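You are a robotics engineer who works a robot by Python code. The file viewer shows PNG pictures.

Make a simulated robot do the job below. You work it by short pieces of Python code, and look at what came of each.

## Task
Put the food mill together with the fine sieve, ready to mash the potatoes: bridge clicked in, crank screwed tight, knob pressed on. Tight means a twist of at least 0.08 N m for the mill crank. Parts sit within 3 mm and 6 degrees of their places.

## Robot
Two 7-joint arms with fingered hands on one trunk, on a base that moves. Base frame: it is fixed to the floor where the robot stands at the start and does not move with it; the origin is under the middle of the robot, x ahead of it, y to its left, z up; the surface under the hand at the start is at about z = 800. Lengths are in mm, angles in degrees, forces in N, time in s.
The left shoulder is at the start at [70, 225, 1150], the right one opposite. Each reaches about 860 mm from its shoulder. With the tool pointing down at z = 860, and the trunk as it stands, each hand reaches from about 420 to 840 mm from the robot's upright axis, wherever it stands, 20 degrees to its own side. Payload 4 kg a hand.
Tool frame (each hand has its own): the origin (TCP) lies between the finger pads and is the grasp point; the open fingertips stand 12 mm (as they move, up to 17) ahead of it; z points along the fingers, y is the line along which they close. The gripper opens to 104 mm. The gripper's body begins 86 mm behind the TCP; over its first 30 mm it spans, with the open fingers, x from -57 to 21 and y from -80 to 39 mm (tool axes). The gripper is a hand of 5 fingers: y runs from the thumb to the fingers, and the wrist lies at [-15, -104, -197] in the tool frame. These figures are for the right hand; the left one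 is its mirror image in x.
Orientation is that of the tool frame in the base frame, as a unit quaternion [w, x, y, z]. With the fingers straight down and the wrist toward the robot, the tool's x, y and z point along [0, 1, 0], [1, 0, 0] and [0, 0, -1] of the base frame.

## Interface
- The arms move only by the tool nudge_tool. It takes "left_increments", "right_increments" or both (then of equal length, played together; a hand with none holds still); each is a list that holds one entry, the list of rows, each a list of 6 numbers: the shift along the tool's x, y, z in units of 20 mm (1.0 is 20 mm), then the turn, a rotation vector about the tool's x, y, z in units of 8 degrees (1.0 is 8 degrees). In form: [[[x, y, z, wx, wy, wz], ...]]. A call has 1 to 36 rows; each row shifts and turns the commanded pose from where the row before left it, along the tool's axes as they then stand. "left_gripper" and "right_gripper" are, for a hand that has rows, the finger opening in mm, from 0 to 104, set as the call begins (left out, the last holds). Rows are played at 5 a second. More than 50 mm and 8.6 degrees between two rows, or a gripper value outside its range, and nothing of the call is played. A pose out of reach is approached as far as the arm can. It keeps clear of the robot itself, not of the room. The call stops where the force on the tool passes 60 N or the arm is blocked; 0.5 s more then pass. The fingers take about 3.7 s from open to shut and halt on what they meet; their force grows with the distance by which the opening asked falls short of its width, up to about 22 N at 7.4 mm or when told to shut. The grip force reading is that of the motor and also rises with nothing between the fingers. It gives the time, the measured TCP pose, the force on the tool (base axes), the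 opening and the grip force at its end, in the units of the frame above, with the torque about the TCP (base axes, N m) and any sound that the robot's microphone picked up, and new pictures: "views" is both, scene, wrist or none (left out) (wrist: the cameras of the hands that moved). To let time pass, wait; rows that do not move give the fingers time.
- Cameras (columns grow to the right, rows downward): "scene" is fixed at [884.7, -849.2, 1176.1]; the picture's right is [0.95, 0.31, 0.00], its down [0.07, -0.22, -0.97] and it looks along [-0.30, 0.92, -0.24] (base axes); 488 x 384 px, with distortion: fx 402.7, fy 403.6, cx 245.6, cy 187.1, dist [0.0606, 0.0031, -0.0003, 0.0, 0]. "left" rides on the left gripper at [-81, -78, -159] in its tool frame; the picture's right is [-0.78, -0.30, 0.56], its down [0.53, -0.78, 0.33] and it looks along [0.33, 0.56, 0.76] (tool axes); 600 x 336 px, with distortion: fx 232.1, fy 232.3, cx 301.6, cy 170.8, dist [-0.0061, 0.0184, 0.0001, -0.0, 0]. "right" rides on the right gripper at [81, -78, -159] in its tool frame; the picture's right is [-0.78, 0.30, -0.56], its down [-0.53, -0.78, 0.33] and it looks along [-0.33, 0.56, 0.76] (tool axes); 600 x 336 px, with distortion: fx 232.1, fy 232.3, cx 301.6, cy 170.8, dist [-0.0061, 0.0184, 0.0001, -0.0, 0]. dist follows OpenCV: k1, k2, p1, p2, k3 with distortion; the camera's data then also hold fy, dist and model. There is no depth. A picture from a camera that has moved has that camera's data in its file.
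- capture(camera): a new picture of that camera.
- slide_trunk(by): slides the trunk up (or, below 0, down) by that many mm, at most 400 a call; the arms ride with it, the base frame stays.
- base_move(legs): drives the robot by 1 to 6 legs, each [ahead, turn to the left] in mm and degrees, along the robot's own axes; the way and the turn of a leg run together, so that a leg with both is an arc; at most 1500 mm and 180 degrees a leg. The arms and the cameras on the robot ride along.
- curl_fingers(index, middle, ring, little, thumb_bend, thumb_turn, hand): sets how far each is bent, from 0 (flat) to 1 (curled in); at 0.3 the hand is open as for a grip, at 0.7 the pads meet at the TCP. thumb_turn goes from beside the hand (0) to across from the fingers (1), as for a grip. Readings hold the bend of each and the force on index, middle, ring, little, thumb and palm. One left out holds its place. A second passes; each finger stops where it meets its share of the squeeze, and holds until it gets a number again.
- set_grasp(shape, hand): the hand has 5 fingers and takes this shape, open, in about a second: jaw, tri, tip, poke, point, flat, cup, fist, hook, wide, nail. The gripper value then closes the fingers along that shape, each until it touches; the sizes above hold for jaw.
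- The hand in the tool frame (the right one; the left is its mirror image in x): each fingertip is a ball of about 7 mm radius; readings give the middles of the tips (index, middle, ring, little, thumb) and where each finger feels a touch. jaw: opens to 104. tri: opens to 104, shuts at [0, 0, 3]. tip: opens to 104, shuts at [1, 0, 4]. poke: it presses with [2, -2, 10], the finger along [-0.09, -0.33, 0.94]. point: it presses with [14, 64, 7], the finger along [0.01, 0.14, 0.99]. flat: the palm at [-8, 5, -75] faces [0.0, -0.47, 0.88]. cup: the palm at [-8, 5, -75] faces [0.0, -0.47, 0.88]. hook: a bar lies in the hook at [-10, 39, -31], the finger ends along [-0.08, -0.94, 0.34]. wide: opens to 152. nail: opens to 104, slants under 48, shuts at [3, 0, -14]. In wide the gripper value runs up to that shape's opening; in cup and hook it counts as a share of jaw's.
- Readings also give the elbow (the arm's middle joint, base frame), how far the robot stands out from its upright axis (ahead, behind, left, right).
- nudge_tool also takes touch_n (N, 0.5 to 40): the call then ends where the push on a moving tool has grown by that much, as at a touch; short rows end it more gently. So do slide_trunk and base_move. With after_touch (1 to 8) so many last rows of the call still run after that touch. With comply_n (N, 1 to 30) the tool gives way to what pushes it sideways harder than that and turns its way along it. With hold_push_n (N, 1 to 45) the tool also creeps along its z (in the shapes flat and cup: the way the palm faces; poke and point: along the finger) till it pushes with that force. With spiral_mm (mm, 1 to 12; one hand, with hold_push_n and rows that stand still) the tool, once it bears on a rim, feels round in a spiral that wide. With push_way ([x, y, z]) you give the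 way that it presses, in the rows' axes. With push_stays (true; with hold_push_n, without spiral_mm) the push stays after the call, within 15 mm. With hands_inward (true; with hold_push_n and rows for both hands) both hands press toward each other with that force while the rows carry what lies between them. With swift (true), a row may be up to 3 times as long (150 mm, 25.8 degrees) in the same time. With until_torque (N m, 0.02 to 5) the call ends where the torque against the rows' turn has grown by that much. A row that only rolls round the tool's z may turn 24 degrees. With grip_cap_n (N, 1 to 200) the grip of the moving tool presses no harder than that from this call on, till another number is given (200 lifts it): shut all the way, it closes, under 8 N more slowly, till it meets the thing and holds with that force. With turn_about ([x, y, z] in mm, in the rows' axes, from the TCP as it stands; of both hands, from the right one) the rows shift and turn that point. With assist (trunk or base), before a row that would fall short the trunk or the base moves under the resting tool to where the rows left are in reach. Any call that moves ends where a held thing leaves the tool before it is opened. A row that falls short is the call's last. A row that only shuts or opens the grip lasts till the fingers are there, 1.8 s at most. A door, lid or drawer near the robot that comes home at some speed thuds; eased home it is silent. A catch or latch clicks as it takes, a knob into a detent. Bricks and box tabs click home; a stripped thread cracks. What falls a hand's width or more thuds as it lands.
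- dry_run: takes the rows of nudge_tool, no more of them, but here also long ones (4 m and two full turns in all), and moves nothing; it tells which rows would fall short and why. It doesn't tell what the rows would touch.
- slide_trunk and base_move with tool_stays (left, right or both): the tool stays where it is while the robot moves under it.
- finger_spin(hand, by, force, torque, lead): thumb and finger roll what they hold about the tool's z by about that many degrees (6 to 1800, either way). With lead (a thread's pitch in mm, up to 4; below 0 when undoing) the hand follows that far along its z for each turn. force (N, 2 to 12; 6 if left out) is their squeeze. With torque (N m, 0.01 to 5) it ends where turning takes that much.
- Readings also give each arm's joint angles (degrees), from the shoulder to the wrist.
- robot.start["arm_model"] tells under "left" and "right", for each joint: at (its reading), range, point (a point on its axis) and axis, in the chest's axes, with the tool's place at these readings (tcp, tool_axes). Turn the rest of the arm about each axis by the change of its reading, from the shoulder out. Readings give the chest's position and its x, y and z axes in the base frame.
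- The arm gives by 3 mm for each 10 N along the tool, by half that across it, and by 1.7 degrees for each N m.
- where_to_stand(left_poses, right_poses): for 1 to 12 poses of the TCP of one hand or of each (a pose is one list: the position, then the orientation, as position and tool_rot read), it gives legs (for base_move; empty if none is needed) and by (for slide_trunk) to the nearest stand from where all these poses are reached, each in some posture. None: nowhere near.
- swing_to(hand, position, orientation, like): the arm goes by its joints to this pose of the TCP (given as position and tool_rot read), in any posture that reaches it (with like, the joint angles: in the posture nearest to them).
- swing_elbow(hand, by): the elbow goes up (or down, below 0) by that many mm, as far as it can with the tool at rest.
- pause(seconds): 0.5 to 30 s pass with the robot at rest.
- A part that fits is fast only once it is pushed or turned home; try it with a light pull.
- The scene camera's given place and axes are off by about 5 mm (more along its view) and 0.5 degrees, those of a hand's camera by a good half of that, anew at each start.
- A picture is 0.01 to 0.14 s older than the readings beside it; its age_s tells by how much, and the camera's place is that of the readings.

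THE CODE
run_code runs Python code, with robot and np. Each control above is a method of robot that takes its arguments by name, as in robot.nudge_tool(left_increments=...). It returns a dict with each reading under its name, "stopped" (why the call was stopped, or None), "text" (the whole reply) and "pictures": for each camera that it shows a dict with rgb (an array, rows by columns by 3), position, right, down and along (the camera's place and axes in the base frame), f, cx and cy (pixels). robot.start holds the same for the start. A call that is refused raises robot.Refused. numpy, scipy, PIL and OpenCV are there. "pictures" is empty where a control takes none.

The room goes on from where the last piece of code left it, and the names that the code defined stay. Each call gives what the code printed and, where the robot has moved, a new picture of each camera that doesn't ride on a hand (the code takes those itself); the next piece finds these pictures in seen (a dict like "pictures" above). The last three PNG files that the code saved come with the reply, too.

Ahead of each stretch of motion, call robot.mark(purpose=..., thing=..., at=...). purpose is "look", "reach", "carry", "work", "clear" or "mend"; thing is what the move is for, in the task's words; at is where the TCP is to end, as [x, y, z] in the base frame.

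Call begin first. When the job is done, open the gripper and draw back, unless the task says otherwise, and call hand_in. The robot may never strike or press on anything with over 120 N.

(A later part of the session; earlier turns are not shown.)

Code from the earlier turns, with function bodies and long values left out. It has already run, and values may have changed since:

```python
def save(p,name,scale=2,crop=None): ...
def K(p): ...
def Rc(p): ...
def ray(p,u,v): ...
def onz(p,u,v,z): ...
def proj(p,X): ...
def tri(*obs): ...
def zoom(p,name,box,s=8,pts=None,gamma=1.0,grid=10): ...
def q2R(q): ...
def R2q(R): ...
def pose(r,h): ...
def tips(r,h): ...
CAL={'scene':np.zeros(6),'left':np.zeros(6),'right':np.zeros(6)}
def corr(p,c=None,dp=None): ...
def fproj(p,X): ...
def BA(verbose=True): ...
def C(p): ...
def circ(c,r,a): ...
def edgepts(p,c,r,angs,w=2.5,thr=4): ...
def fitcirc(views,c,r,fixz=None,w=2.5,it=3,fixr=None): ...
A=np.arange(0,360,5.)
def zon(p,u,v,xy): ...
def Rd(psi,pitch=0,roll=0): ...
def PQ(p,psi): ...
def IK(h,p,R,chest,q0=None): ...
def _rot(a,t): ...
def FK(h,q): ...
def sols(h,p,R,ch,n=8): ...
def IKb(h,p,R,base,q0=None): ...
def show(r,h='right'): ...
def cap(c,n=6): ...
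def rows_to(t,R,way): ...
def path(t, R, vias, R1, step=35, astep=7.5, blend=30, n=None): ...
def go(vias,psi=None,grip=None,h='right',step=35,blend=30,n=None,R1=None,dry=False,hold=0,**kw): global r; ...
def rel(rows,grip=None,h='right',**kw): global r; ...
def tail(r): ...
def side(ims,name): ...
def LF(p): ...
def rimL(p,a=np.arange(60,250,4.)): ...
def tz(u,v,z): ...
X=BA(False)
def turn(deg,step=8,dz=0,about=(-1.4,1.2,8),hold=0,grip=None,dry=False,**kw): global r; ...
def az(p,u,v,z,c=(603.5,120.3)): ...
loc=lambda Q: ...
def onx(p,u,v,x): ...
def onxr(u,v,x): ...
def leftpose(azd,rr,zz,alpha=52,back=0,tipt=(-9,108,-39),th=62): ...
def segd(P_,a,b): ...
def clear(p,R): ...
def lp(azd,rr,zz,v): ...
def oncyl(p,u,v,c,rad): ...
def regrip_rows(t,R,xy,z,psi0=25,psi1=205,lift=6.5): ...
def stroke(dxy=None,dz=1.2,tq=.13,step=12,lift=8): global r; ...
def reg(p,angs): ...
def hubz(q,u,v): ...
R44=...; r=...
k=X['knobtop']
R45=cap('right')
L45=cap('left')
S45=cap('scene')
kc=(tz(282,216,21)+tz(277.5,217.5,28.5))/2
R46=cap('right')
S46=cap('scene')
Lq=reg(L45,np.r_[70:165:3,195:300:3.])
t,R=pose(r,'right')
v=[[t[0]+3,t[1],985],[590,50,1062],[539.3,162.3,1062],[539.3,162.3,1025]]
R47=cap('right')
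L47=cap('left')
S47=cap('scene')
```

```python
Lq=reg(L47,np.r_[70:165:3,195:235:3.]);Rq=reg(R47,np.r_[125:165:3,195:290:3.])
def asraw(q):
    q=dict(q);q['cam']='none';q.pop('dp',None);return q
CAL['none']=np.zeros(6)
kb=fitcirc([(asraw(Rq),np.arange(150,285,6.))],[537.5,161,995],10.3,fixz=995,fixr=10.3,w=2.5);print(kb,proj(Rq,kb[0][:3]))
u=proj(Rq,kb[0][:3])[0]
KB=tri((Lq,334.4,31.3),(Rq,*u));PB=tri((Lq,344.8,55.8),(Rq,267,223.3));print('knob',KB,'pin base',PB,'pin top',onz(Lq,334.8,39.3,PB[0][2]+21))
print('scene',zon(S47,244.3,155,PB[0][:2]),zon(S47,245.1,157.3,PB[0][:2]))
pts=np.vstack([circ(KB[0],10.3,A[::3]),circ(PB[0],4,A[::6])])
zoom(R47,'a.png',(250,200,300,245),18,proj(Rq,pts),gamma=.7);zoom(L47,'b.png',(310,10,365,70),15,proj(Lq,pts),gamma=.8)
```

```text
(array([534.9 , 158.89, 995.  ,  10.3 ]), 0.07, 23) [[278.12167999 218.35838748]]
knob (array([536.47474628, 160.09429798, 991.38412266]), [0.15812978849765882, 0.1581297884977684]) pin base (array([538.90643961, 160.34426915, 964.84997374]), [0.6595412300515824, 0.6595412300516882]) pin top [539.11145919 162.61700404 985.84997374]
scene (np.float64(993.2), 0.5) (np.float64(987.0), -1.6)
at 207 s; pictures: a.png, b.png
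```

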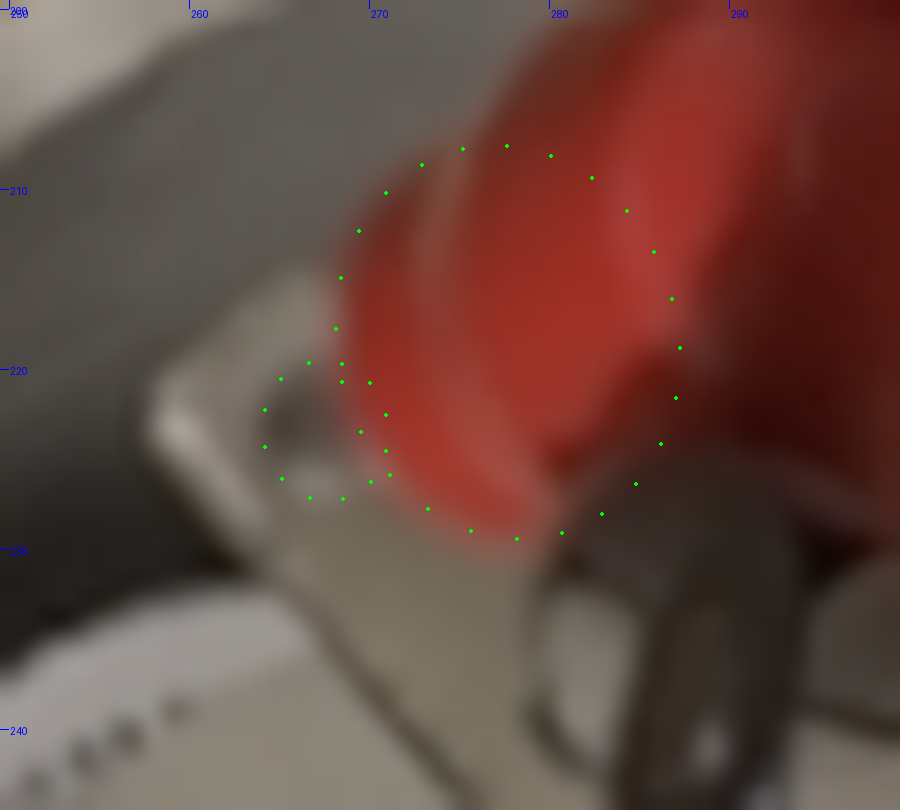

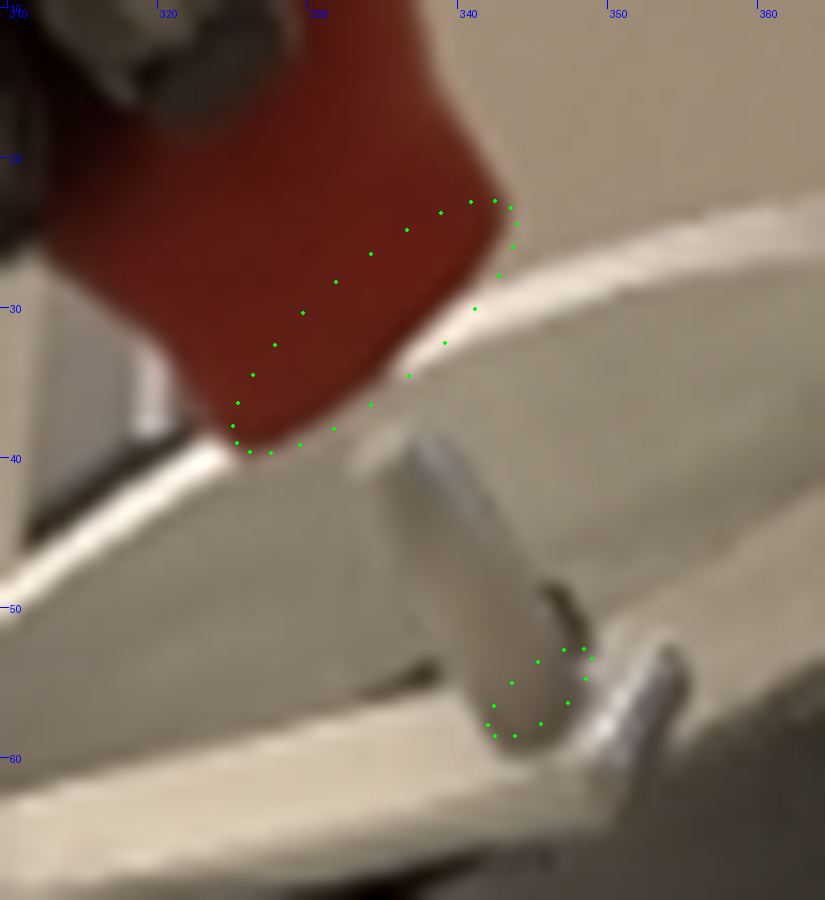

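```python
import inspect
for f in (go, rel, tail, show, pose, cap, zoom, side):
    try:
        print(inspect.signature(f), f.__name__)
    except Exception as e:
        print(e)
show(r,'right')
print(r['text'][:2500])
L48=cap('left'); R48=cap('right'); S48=cap('scene')
a=zoom(L48,'a.png',(280,0,380,80),8)
b=zoom(R48,'b.png',(200,90,400,250),4)
save(S48,'c.png',2)
```

```text
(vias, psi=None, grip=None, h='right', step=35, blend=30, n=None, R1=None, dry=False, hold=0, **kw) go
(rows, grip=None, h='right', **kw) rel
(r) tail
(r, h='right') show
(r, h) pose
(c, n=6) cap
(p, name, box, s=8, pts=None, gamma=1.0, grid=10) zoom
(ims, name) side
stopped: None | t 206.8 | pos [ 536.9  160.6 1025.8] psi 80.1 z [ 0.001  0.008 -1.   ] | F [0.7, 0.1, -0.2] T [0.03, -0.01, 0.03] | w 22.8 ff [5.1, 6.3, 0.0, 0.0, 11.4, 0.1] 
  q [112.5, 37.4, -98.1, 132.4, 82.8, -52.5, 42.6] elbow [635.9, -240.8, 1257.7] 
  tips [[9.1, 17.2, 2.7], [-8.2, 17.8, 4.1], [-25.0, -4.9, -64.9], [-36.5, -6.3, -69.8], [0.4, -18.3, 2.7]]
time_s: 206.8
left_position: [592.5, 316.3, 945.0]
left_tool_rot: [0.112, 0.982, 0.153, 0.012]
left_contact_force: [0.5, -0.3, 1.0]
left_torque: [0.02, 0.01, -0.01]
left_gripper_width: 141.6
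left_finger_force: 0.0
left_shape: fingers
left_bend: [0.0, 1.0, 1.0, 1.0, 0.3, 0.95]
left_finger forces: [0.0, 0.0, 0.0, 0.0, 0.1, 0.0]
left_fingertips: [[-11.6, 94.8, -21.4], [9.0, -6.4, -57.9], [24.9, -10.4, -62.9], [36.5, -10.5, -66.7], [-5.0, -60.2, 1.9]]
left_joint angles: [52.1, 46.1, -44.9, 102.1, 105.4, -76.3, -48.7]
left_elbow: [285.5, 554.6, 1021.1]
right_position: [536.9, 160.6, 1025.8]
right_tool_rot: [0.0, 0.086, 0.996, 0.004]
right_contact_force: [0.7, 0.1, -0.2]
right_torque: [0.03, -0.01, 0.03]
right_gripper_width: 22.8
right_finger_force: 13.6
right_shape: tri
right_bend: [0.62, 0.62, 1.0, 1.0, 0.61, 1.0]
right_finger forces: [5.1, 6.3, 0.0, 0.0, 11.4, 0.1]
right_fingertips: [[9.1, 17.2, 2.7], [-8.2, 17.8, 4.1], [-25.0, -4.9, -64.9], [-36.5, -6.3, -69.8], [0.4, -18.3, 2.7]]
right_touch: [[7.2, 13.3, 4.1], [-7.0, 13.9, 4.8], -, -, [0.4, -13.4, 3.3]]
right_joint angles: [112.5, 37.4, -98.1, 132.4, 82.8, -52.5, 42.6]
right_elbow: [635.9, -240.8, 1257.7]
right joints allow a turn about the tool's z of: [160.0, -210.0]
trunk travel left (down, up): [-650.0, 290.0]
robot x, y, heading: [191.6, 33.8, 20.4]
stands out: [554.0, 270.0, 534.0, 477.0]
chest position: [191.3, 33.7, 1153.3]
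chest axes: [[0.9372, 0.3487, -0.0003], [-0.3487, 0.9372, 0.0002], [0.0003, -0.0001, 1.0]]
at 207 s; pictures: a.png, b.png, c.png
```

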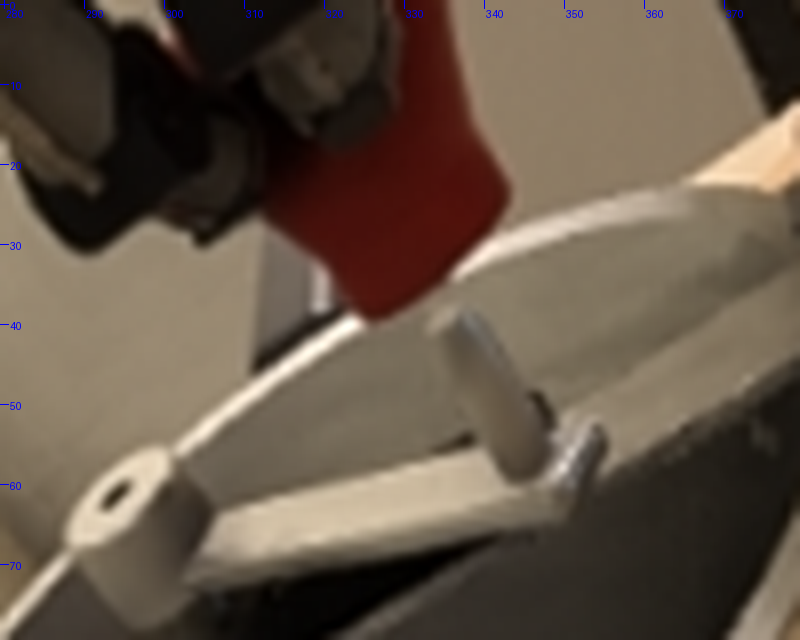

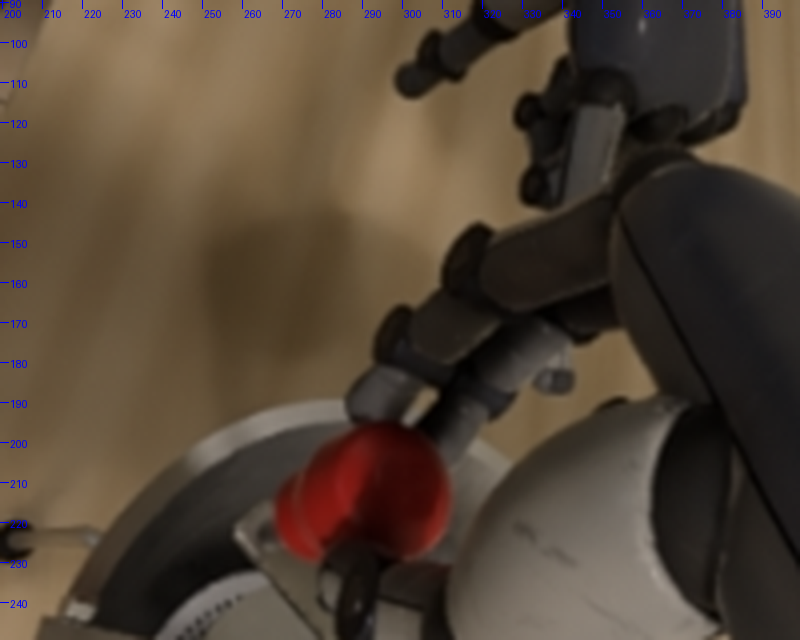

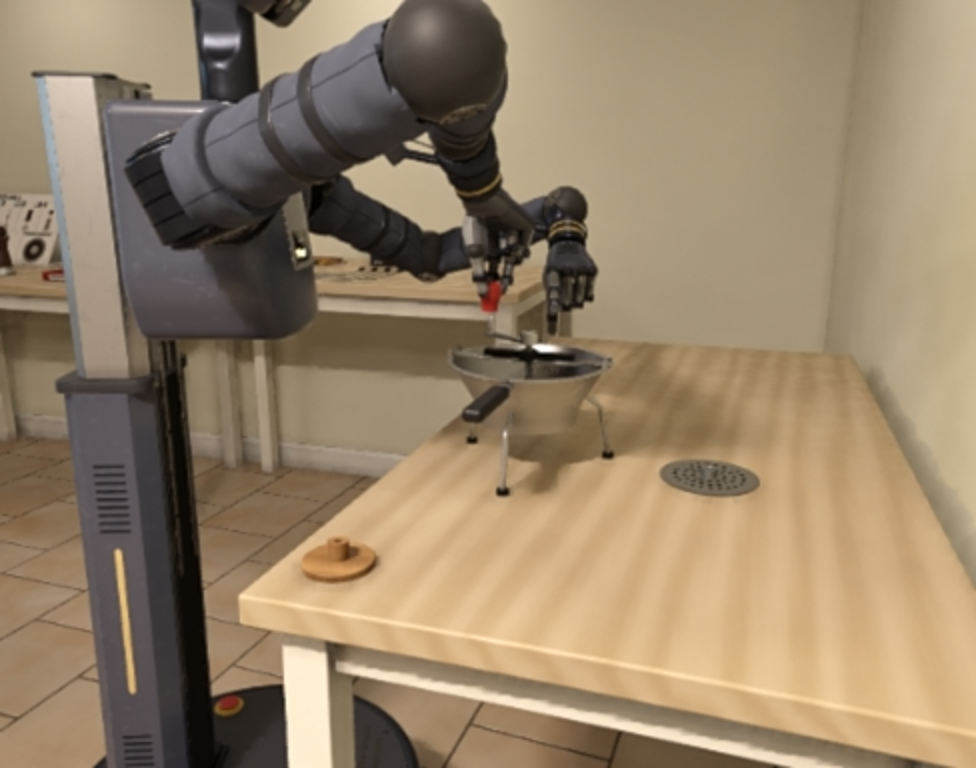

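```python
a=zoom(S48,'a.png',(225,125,275,180),16)
b=zoom(L48,'b.png',(300,0,365,70),14,gamma=0.7)
c=zoom(R48,'c.png',(250,180,325,250),12,gamma=0.7)
```

```text
at 207 s; pictures: a.png, b.png, c.png
```

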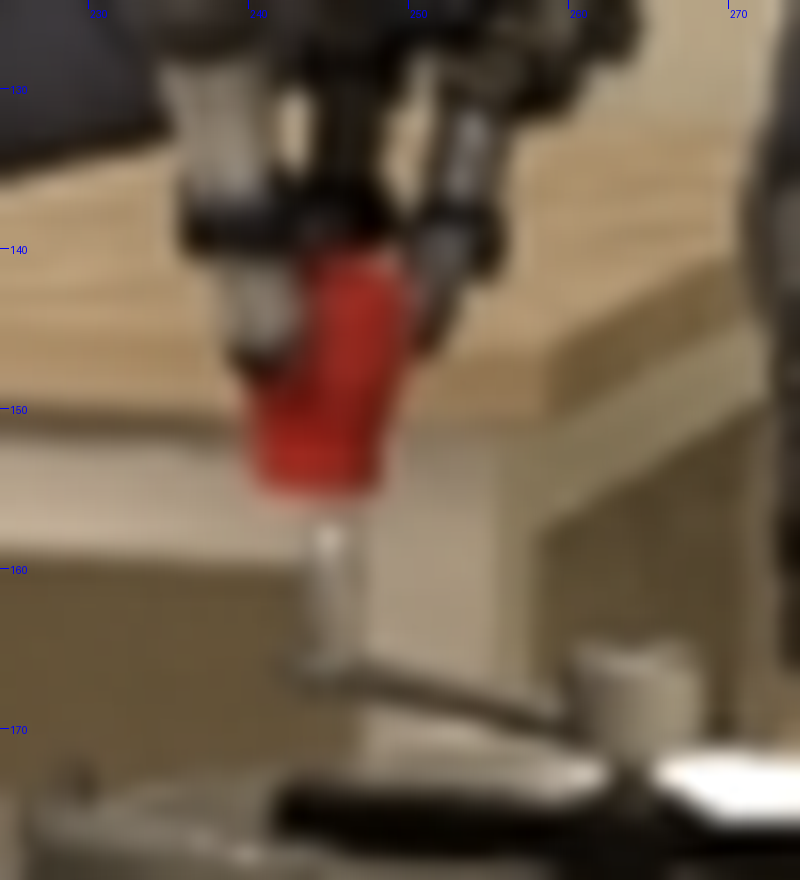

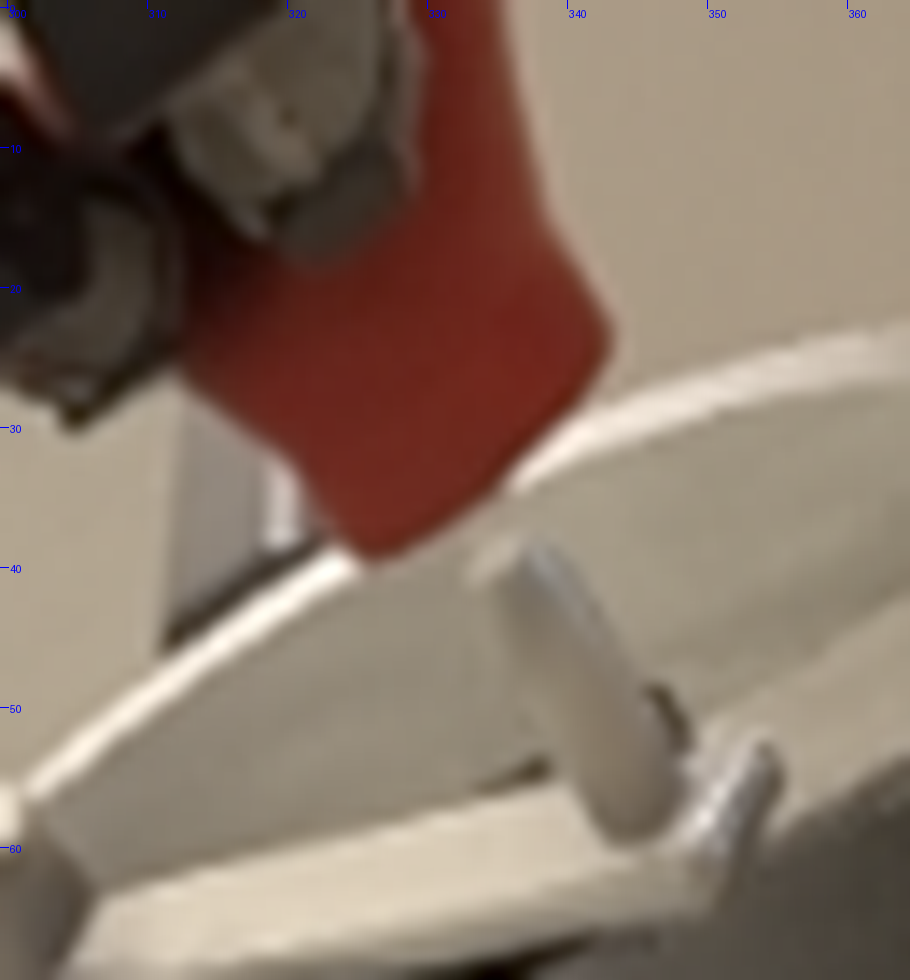

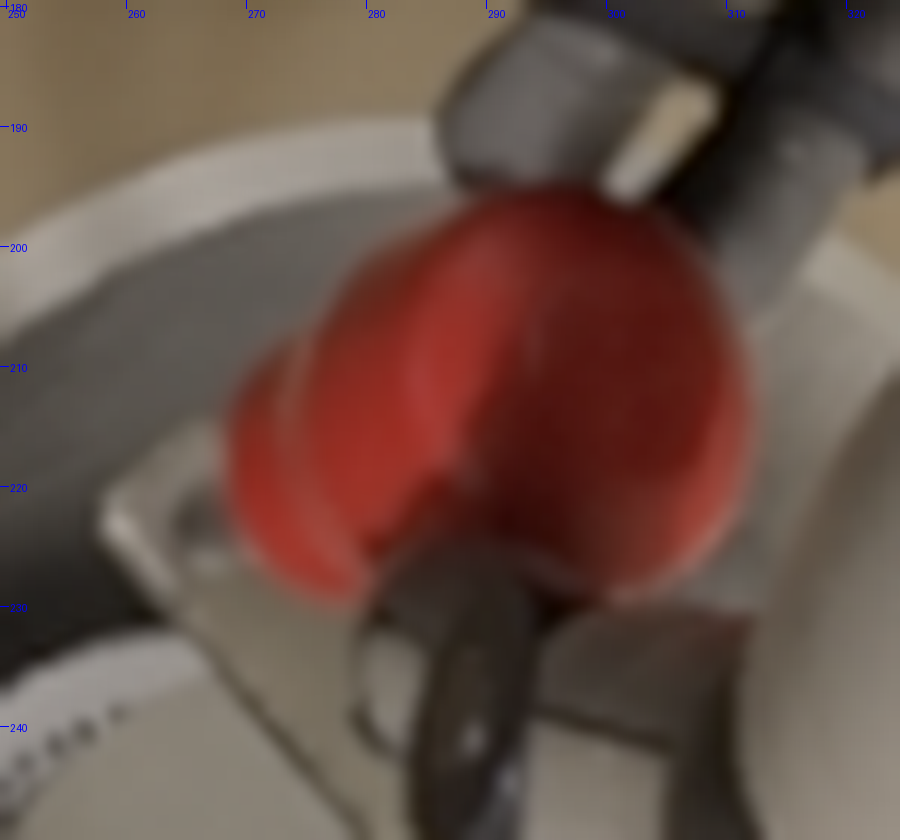

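```python
P,Rm=pose(r,'right')
print(P,Rm.round(3))
def brow(d): 
    v=Rm.T@np.array(d,float); return [v[0],v[1],v[2],0,0,0]
robot.mark(purpose='carry',thing='knob',at=[539.3,161.2,1005])
rows=[brow([1.6,0.4,-1]),brow([0.8,0.2,-1.5])]+[brow([0,0,-2])]*9
r=rel(rows,touch_n=3.5)
show(r); tail(r)
L49=cap('left'); R49=cap('right'); S49=cap('scene')
a=zoom(S49,'a.png',(225,125,275,180),16)
b=zoom(L49,'b.png',(300,0,365,70),14,gamma=0.7)
c=zoom(R49,'c.png',(250,180,325,250),12,gamma=0.7)
```

```text
[ 536.9  160.6 1025.8] [[-0.985  0.171  0.001]
 [ 0.171  0.985  0.008]
 [ 0.001  0.008 -1.   ]]
stopped: None | t 209.4 | pos [ 539.4  161.  1005.6] psi 80.2 z [ 0.     0.002 -1.   ] | F [0.4, -0.5, -0.3] T [0.0, 0.01, -0.01] | w 22.8 ff [5.2, 6.4, 0.1, 0.0, 11.4, 0.1] 
  q [109.9, 37.0, -99.9, 132.7, 78.1, -51.7, 44.1] elbow [640.0, -233.5, 1244.1] 
  tips [[9.1, 17.2, 2.7], [-8.2, 17.8, 4.1], [-25.0, -4.9, -64.9], [-36.5, -6.3, -69.8], [0.4, -18.3, 2.7]]
stopped: None | t 209.4 | pos [ 539.4  161.  1005.6] psi 80.2 z [ 0.     0.002 -1.   ] | F [0.4, -0.5, -0.3] T [0.0, 0.01, -0.01] | w 22.8 ff [5.2, 6.4, 0.1, 0.0, 11.4, 0.1] 
  q [109.9, 37.0, -99.9, 132.7, 78.1, -51.7, 44.1] elbow [640.0, -233.5, 1244.1] 
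  tips [[9.1, 17.2, 2.7], [-8.2, 17.8, 4.1], [-25.0, -4.9, -64.9], [-36.5, -6.3, -69.8], [0.4, -18.3, 2.7]]
["right joints allow a turn about the tool's z of: [150.0, -210.0]"] None
at 209 s; pictures: scene, a.png, b.png, c.png
```

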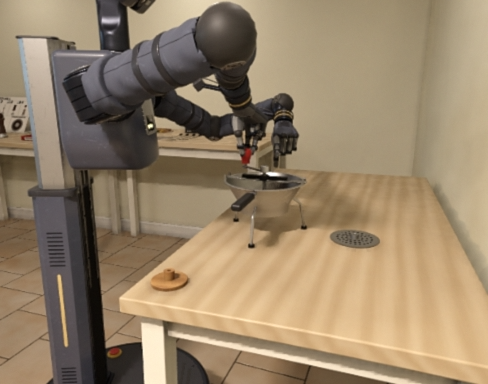

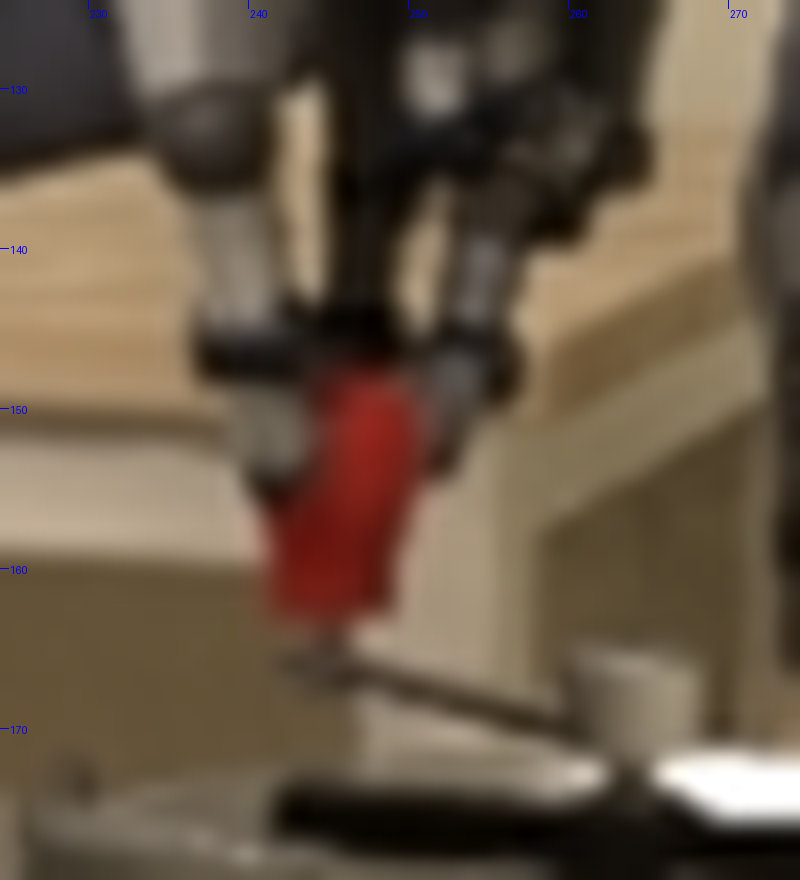

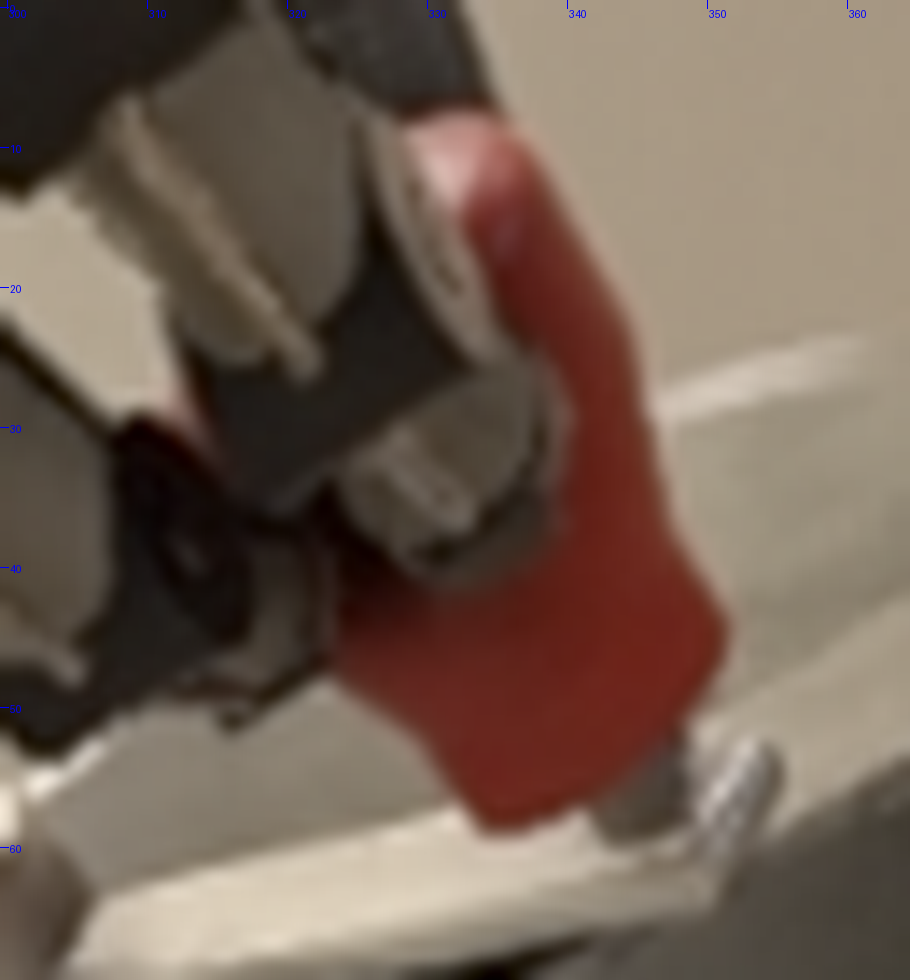

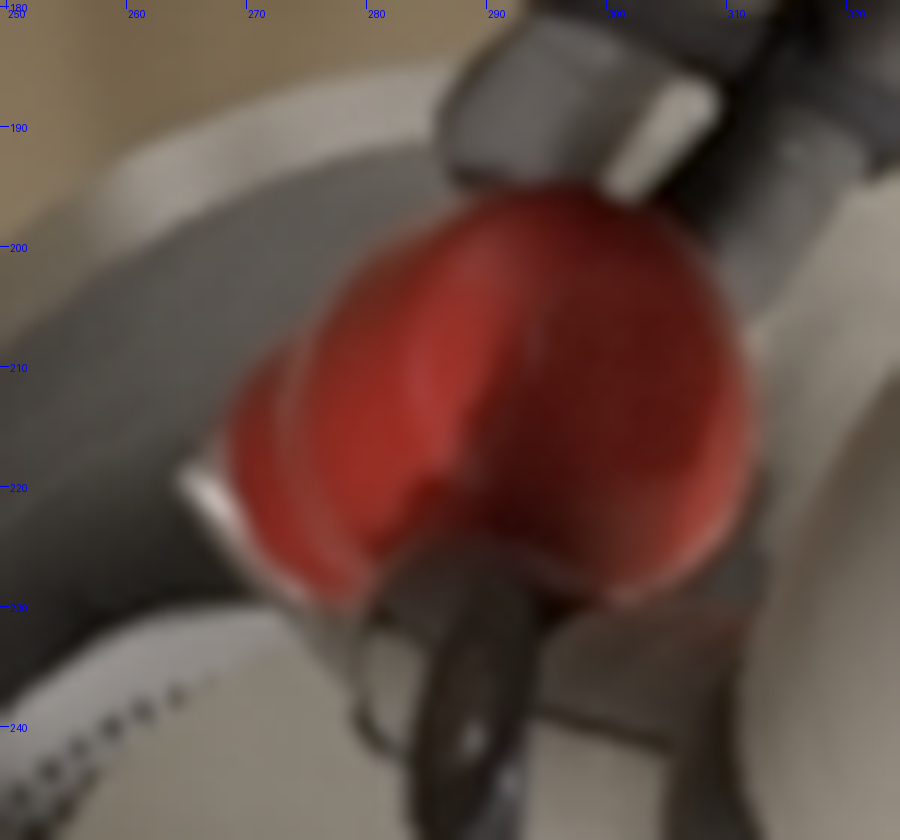

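```python
robot.mark(purpose='work',thing='knob',at=[539.4,161.0,997])
r=rel([[0,0,1.5,0,0,0]]*8,touch_n=4)
tail(r)
r=rel([[0,0,0,0,0,0]]*9,hold_push_n=13)
tail(r); print(r['text'][-600:])
L50=cap('left'); R50=cap('right'); S50=cap('scene')
a=zoom(S50,'a.png',(225,125,275,180),16)
b=zoom(L50,'b.png',(300,10,365,80),14,gamma=0.7)
c=zoom(R50,'c.png',(250,180,325,250),12,gamma=0.7)
```

```text
stopped: stopped in row 8 (right hand): the force on the tool changed by as much as was asked; the commanded pose now lies on the row's line, as far along as the tool got | t 211.6 | pos [539.7 162.  997.3] psi 80.2 z [ 0.002  0.002 -1.   ] | F [0.1, 0.4, -0.1] T [0.04, 0.0, 0.06] | w 21.5 ff [6.9, 7.9, 0.0, 0.1, 14.9, 0.0] 
  q [108.8, 36.9, -100.4, 133.0, 76.1, -51.5, 44.8] elbow [642.1, -232.7, 1241.5] 
  tips [[8.7, 17.8, 4.5], [-10.5, 16.8, 3.6], [-25.0, -4.9, -64.9], [-36.5, -6.3, -69.8], [0.1, -18.0, 3.6]]
["right joints allow a turn about the tool's z of: [150.0, -210.0]", 'heard: snap', "stopped in row 8 (right hand): the force on the tool changed by as much as was asked; the commanded pose now lies on the row's line, as far along as the tool got"] None
stopped: None | t 213.5 | pos [538.1 162.  995.1] psi 80.1 z [ 0.005  0.008 -1.   ] | F [-0.4, -0.2, 12.1] T [-0.01, 0.01, -0.03] | w 22.7 ff [9.6, 11.4, 0.0, 0.0, 20.3, 0.0] 
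  q [108.3, 36.9, -100.6, 133.1, 75.0, -51.3, 45.4] elbow [647.4, -232.2, 1236.4] 
  tips [[9.0, 17.8, 2.7], [-8.7, 17.7, 4.0], [-25.8, -5.2, -66.3], [-36.4, -6.1, -71.1], [-0.2, -18.6, 1.3]]
["right joints allow a turn about the tool's z of: [150.0, -210.0]"] [-0.54, 0.52, 10.55]
9.0, 17.8, 2.7], [-8.7, 17.7, 4.0], [-25.8, -5.2, -66.3], [-36.4, -6.1, -71.1], [-0.2, -18.6, 1.3]]
right_touch: [[6.3, 13.1, 3.9], [-7.5, 14.3, 4.6], -, -, [-0.4, -14.8, 3.3]]
right_joint angles: [108.3, 36.9, -100.6, 133.1, 75.0, -51.3, 45.4]
right_elbow: [647.4, -232.2, 1236.4]
right joints allow a turn about the tool's z of: [150.0, -210.0]
trunk travel left (down, up): [-650.0, 290.0]
robot x, y, heading: [191.6, 33.8, 20.4]
stands out: [552.0, 270.0, 534.0, 475.0]
chest position: [189.1, 33.9, 1155.2]
chest axes: [[0.9373, 0.3486, 0.0009], [-0.3486, 0.9373, 0.0], [-0.0008, -0.0003, 1.0]]
at 214 s; pictures: scene, a.png, b.png, c.png
```

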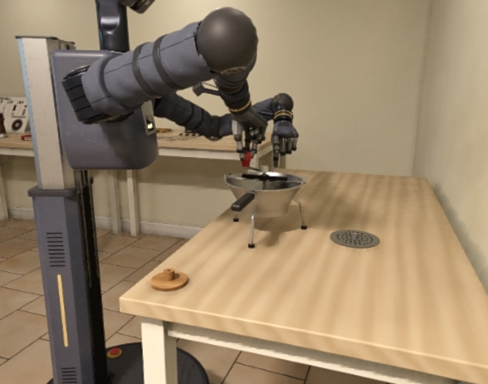

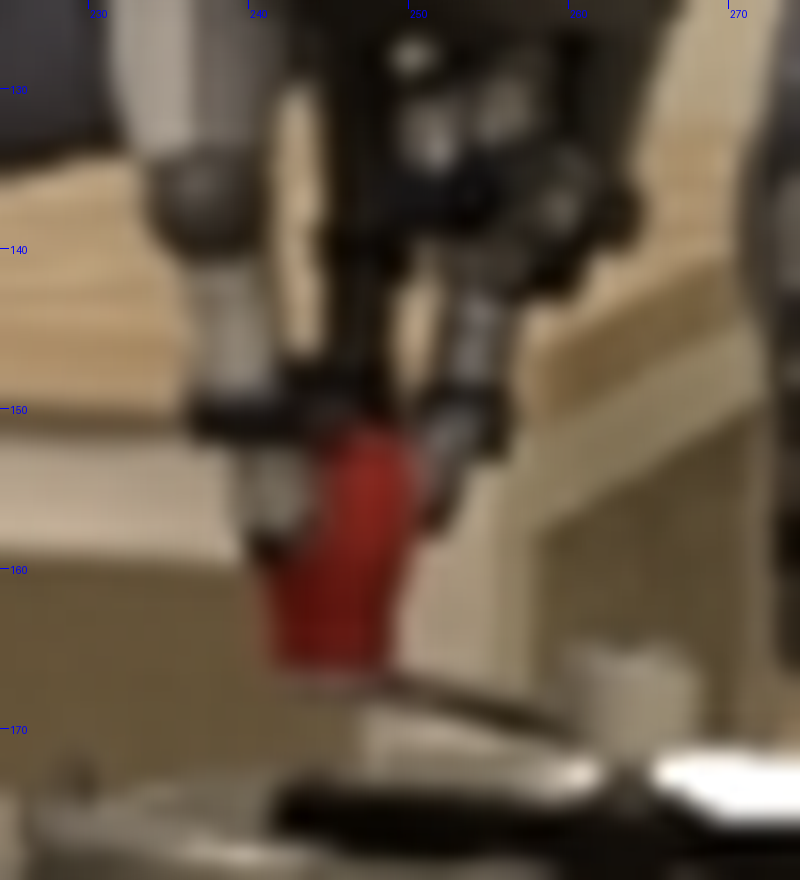

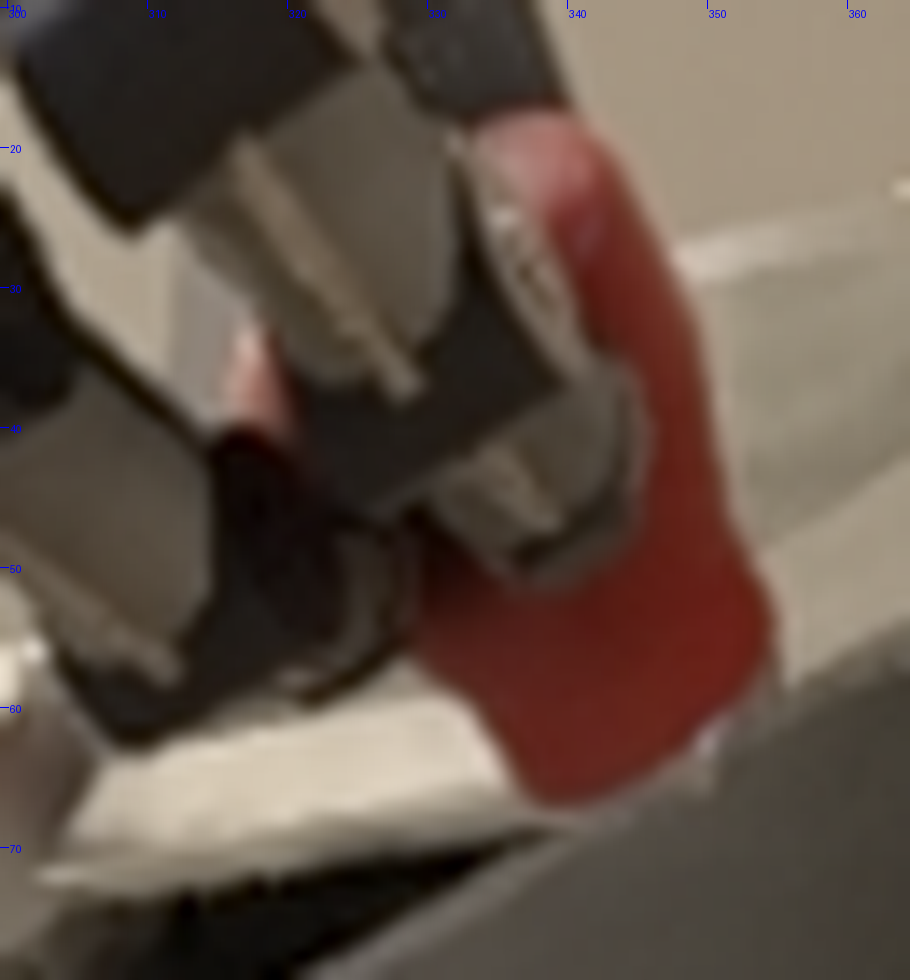

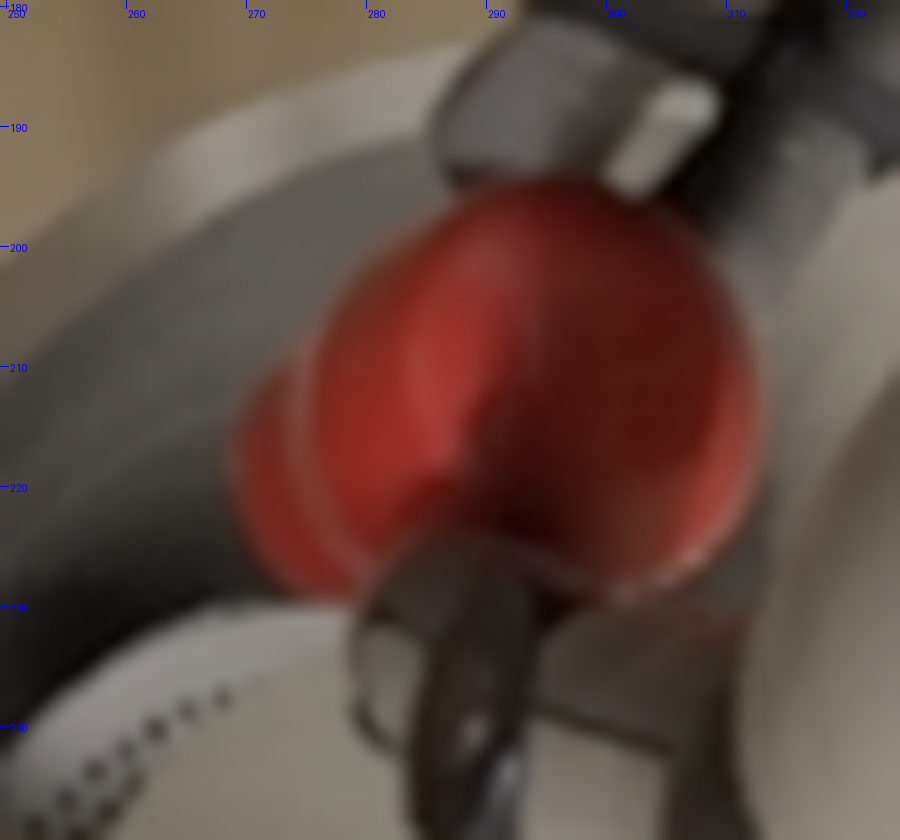

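```python
robot.mark(purpose='work',thing='knob',at=[539,162,999])
r=rel([[0,0,-2,0,0,0]]*3+[[0,0,0,0,0,0]]*2)
tail(r)
for i in range(3):
    fz=r['right_contact_force'][2]
    if fz<-1.8: break
    d=min(2.5,max(0.8,(fz+2.6)/1.7))
    r=rel([[0,0,-d/2,0,0,0]]*2+[[0,0,0,0,0,0]]*2)
    print('up',d); tail(r)
L51=cap('left'); R51=cap('right'); S51=cap('scene')
a=zoom(S51,'a.png',(225,125,275,180),16)
b=zoom(L51,'b.png',(300,10,365,80),14,gamma=0.7)
c=zoom(R51,'c.png',(250,180,325,250),12,gamma=0.7)
```

```text
stopped: None | t 215.0 | pos [539.8 161.  997.2] psi 80.1 z [ 0.004  0.004 -1.   ] | F [-0.9, 0.8, 1.9] T [0.03, -0.02, 0.0] | w 22.8 ff [5.8, 7.0, 0.1, 0.0, 12.7, 0.0] 
  q [108.5, 37.1, -100.3, 133.2, 75.9, -51.6, 44.9] elbow [642.0, -232.6, 1238.8] 
  tips [[8.2, 18.1, 3.0], [-8.7, 17.7, 4.0], [-25.8, -5.2, -66.3], [-36.4, -6.1, -71.1], [0.0, -18.8, 3.7]]
["right joints allow a turn about the tool's z of: [150.0, -210.0]"] [-0.45, 1.07, 1.84]
stopped: None | t 216.3 | pos [538.7 160.8 998.5] psi 80.1 z [ 0.002  0.002 -1.   ] | F [0.5, -0.2, -0.7] T [0.0, 0.0, 0.02] | w 21.3 ff [4.5, 5.4, 0.1, 0.0, 9.8, 0.0] 
  q [108.6, 37.0, -100.2, 133.1, 76.2, -51.7, 44.8] elbow [643.3, -229.8, 1239.0] 
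  tips [[9.4, 16.4, 3.9], [-10.3, 17.1, 4.2], [-25.8, -5.2, -66.3], [-36.4, -6.1, -71.1], [0.0, -18.8, 3.7]]
up 2.5
["right joints allow a turn about the tool's z of: [150.0, -210.0]"] [0.13, -0.03, -0.26]
stopped: None | t 217.2 | pos [538.9 160.8 998.6] psi 80.1 z [ 0.002  0.002 -1.   ] | F [0.4, -1.1, 0.1] T [0.03, -0.02, 0.0] | w 21.6 ff [5.0, 5.4, 0.0, 0.0, 9.9, 0.0] 
  q [108.7, 37.2, -100.1, 133.1, 76.4, -51.7, 44.5] elbow [642.4, -232.1, 1237.6] 
  tips [[9.4, 16.4, 3.9], [-9.0, 17.7, 4.1], [-25.8, -5.2, -66.3], [-36.4, -6.1, -71.1], [0.0, -18.8, 3.7]]
up 1.1176470588235294
["right joints allow a turn about the tool's z of: [150.0, -210.0]"] [-0.09, 0.42, -0.79]
stopped: None | t 218.1 | pos [ 539.   161.6 1000.7] psi 80.1 z [ 0.002  0.004 -1.   ] | F [0.4, 0.4, -1.0] T [0.01, 0.0, 0.01] | w 21.6 ff [4.8, 5.3, 0.1, 0.0, 9.6, 0.0] 
  q [108.9, 37.3, -100.0, 133.0, 76.8, -51.8, 44.3] elbow [642.4, -232.1, 1237.6] 
  tips [[9.4, 16.4, 3.9], [-9.0, 17.7, 4.1], [-25.8, -5.2, -66.3], [-36.4, -6.1, -71.1], [0.0, -18.8, 3.7]]
up 1.5882352941176472
["right joints allow a turn about the tool's z of: [150.0, -210.0]"] [0.13, -0.14, -1.52]
at 218 s; pictures: scene, a.png, b.png, c.png
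```

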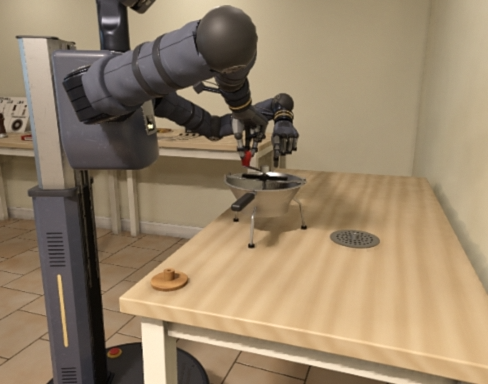

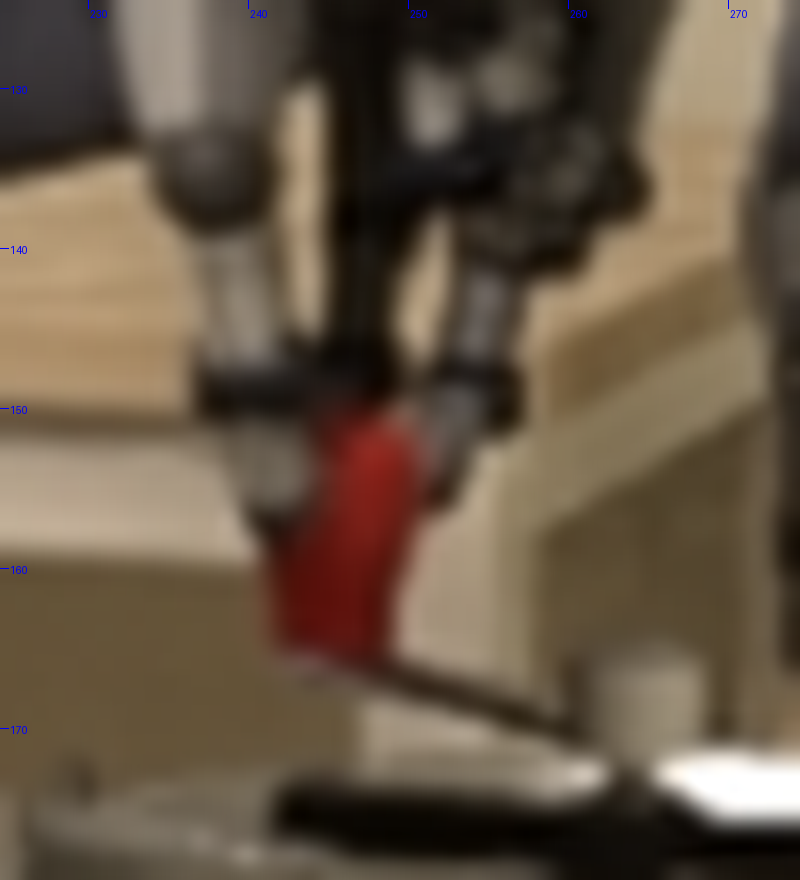

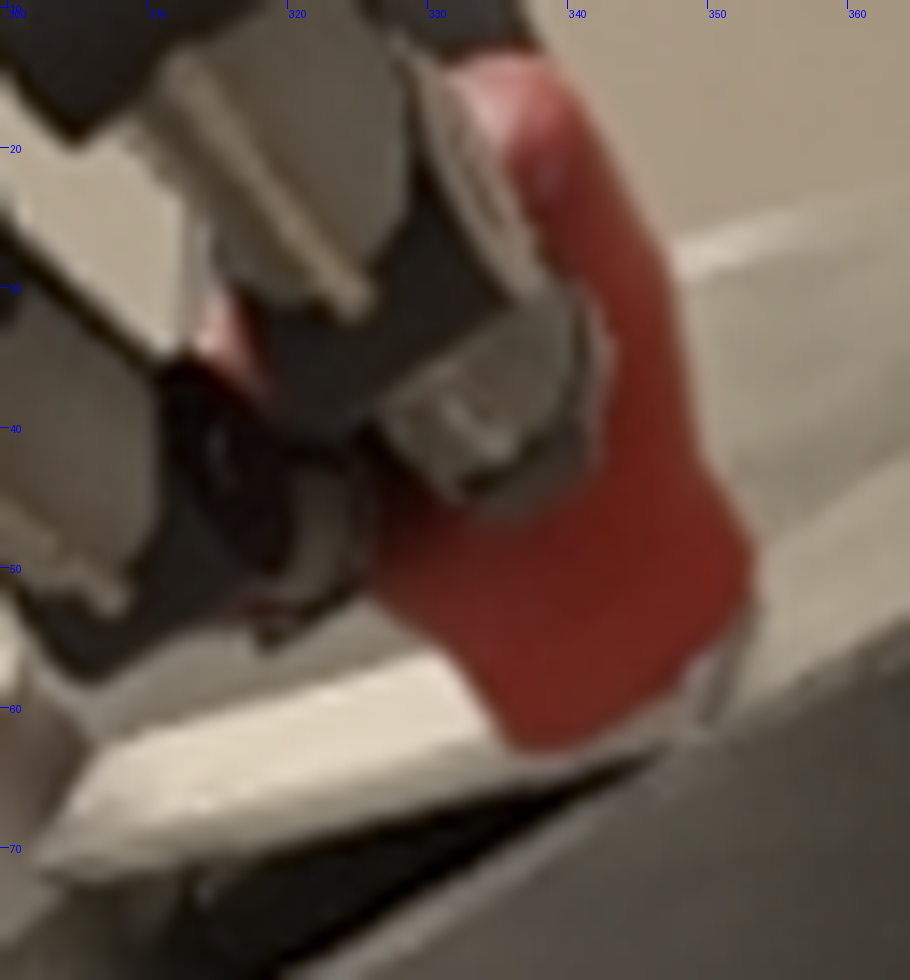

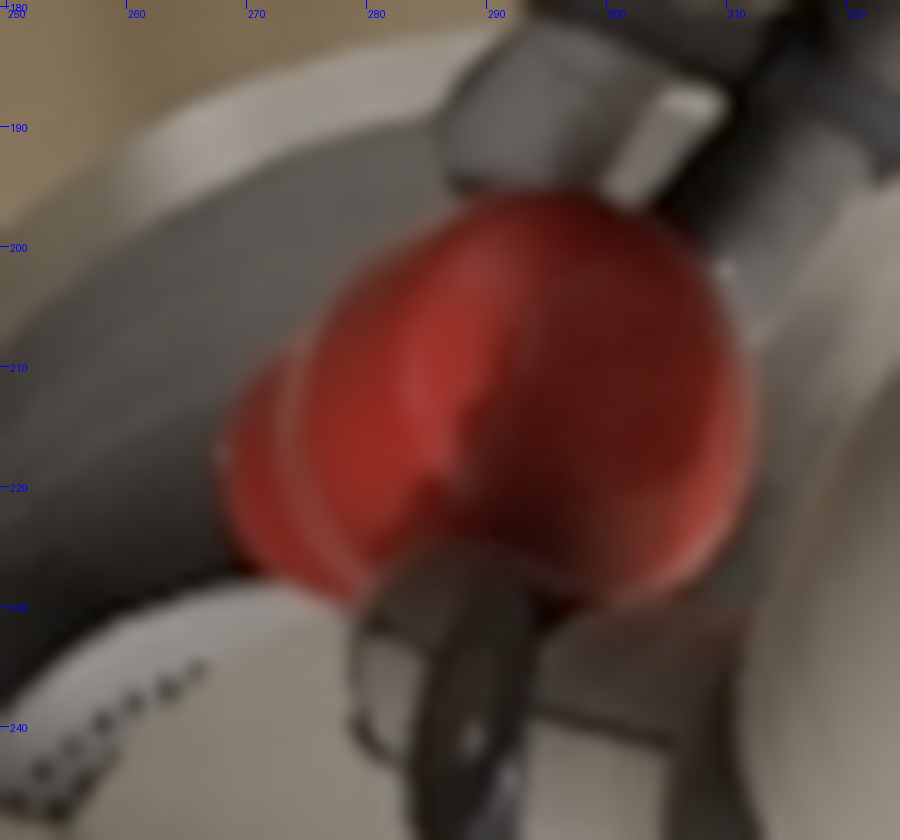

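```python
robot.mark(purpose='clear',thing='knob',at=[535,140,1060])
r=rel([[0,0,1.7,0,0,0]]*2)
tail(r)
r=rel([[0,0,0,0,0,0]]*3+[[0,0,-3,0,0,0],[0,0,-7,0,0,0],[0,0,-12,0,0,0],[0,-3,-15,0,0,0],[0,-7,-14,0,0,0],[0,-10,-10,0,0,0]],grip=70)
tail(r)
L52=cap('left'); R52=cap('right'); S52=cap('scene')
a=zoom(S52,'a.png',(215,135,315,215),10)
b=zoom(L52,'b.png',(270,0,380,90),9,gamma=0.7)
save(R52,'c.png',2)
```

```text
stopped: None | t 218.8 | pos [539.4 160.9 997.8] psi 80.1 z [ 0.002  0.004 -1.   ] | F [-1.0, 0.5, 1.7] T [-0.01, -0.01, -0.03] | w 21.5 ff [5.2, 5.7, 0.0, 0.0, 10.1, 0.0] 
  q [108.6, 37.1, -100.1, 133.1, 76.2, -51.7, 44.8] elbow [642.1, -234.5, 1239.8] 
  tips [[8.3, 17.6, 3.9], [-9.0, 17.7, 4.1], [-25.8, -5.2, -66.3], [-36.4, -6.1, -71.1], [0.0, -18.8, 3.7]]
["right joints allow a turn about the tool's z of: [150.0, -210.0]"] None
stopped: None | t 222.1 | pos [ 536.6  141.1 1059.2] psi 80.0 z [ 0.     0.002 -1.   ] | F [0.1, 0.2, -0.2] T [0.05, -0.01, 0.04] | w 70.3 ff [0.0, 0.0, 0.0, 0.0, 0.0, 0.0] 
  q [116.1, 41.4, -94.4, 133.2, 91.0, -55.1, 38.3] elbow [625.8, -261.8, 1269.3] 
  tips [[8.7, 41.7, 3.5], [-9.8, 42.7, 4.6], [-25.3, -6.6, -56.1], [-35.6, -8.2, -61.7], [-1.2, -43.8, 3.4]]
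["right joints allow a turn about the tool's z of: [170.0, -210.0]"] None
at 222 s; pictures: scene, a.png, b.png, c.png
```

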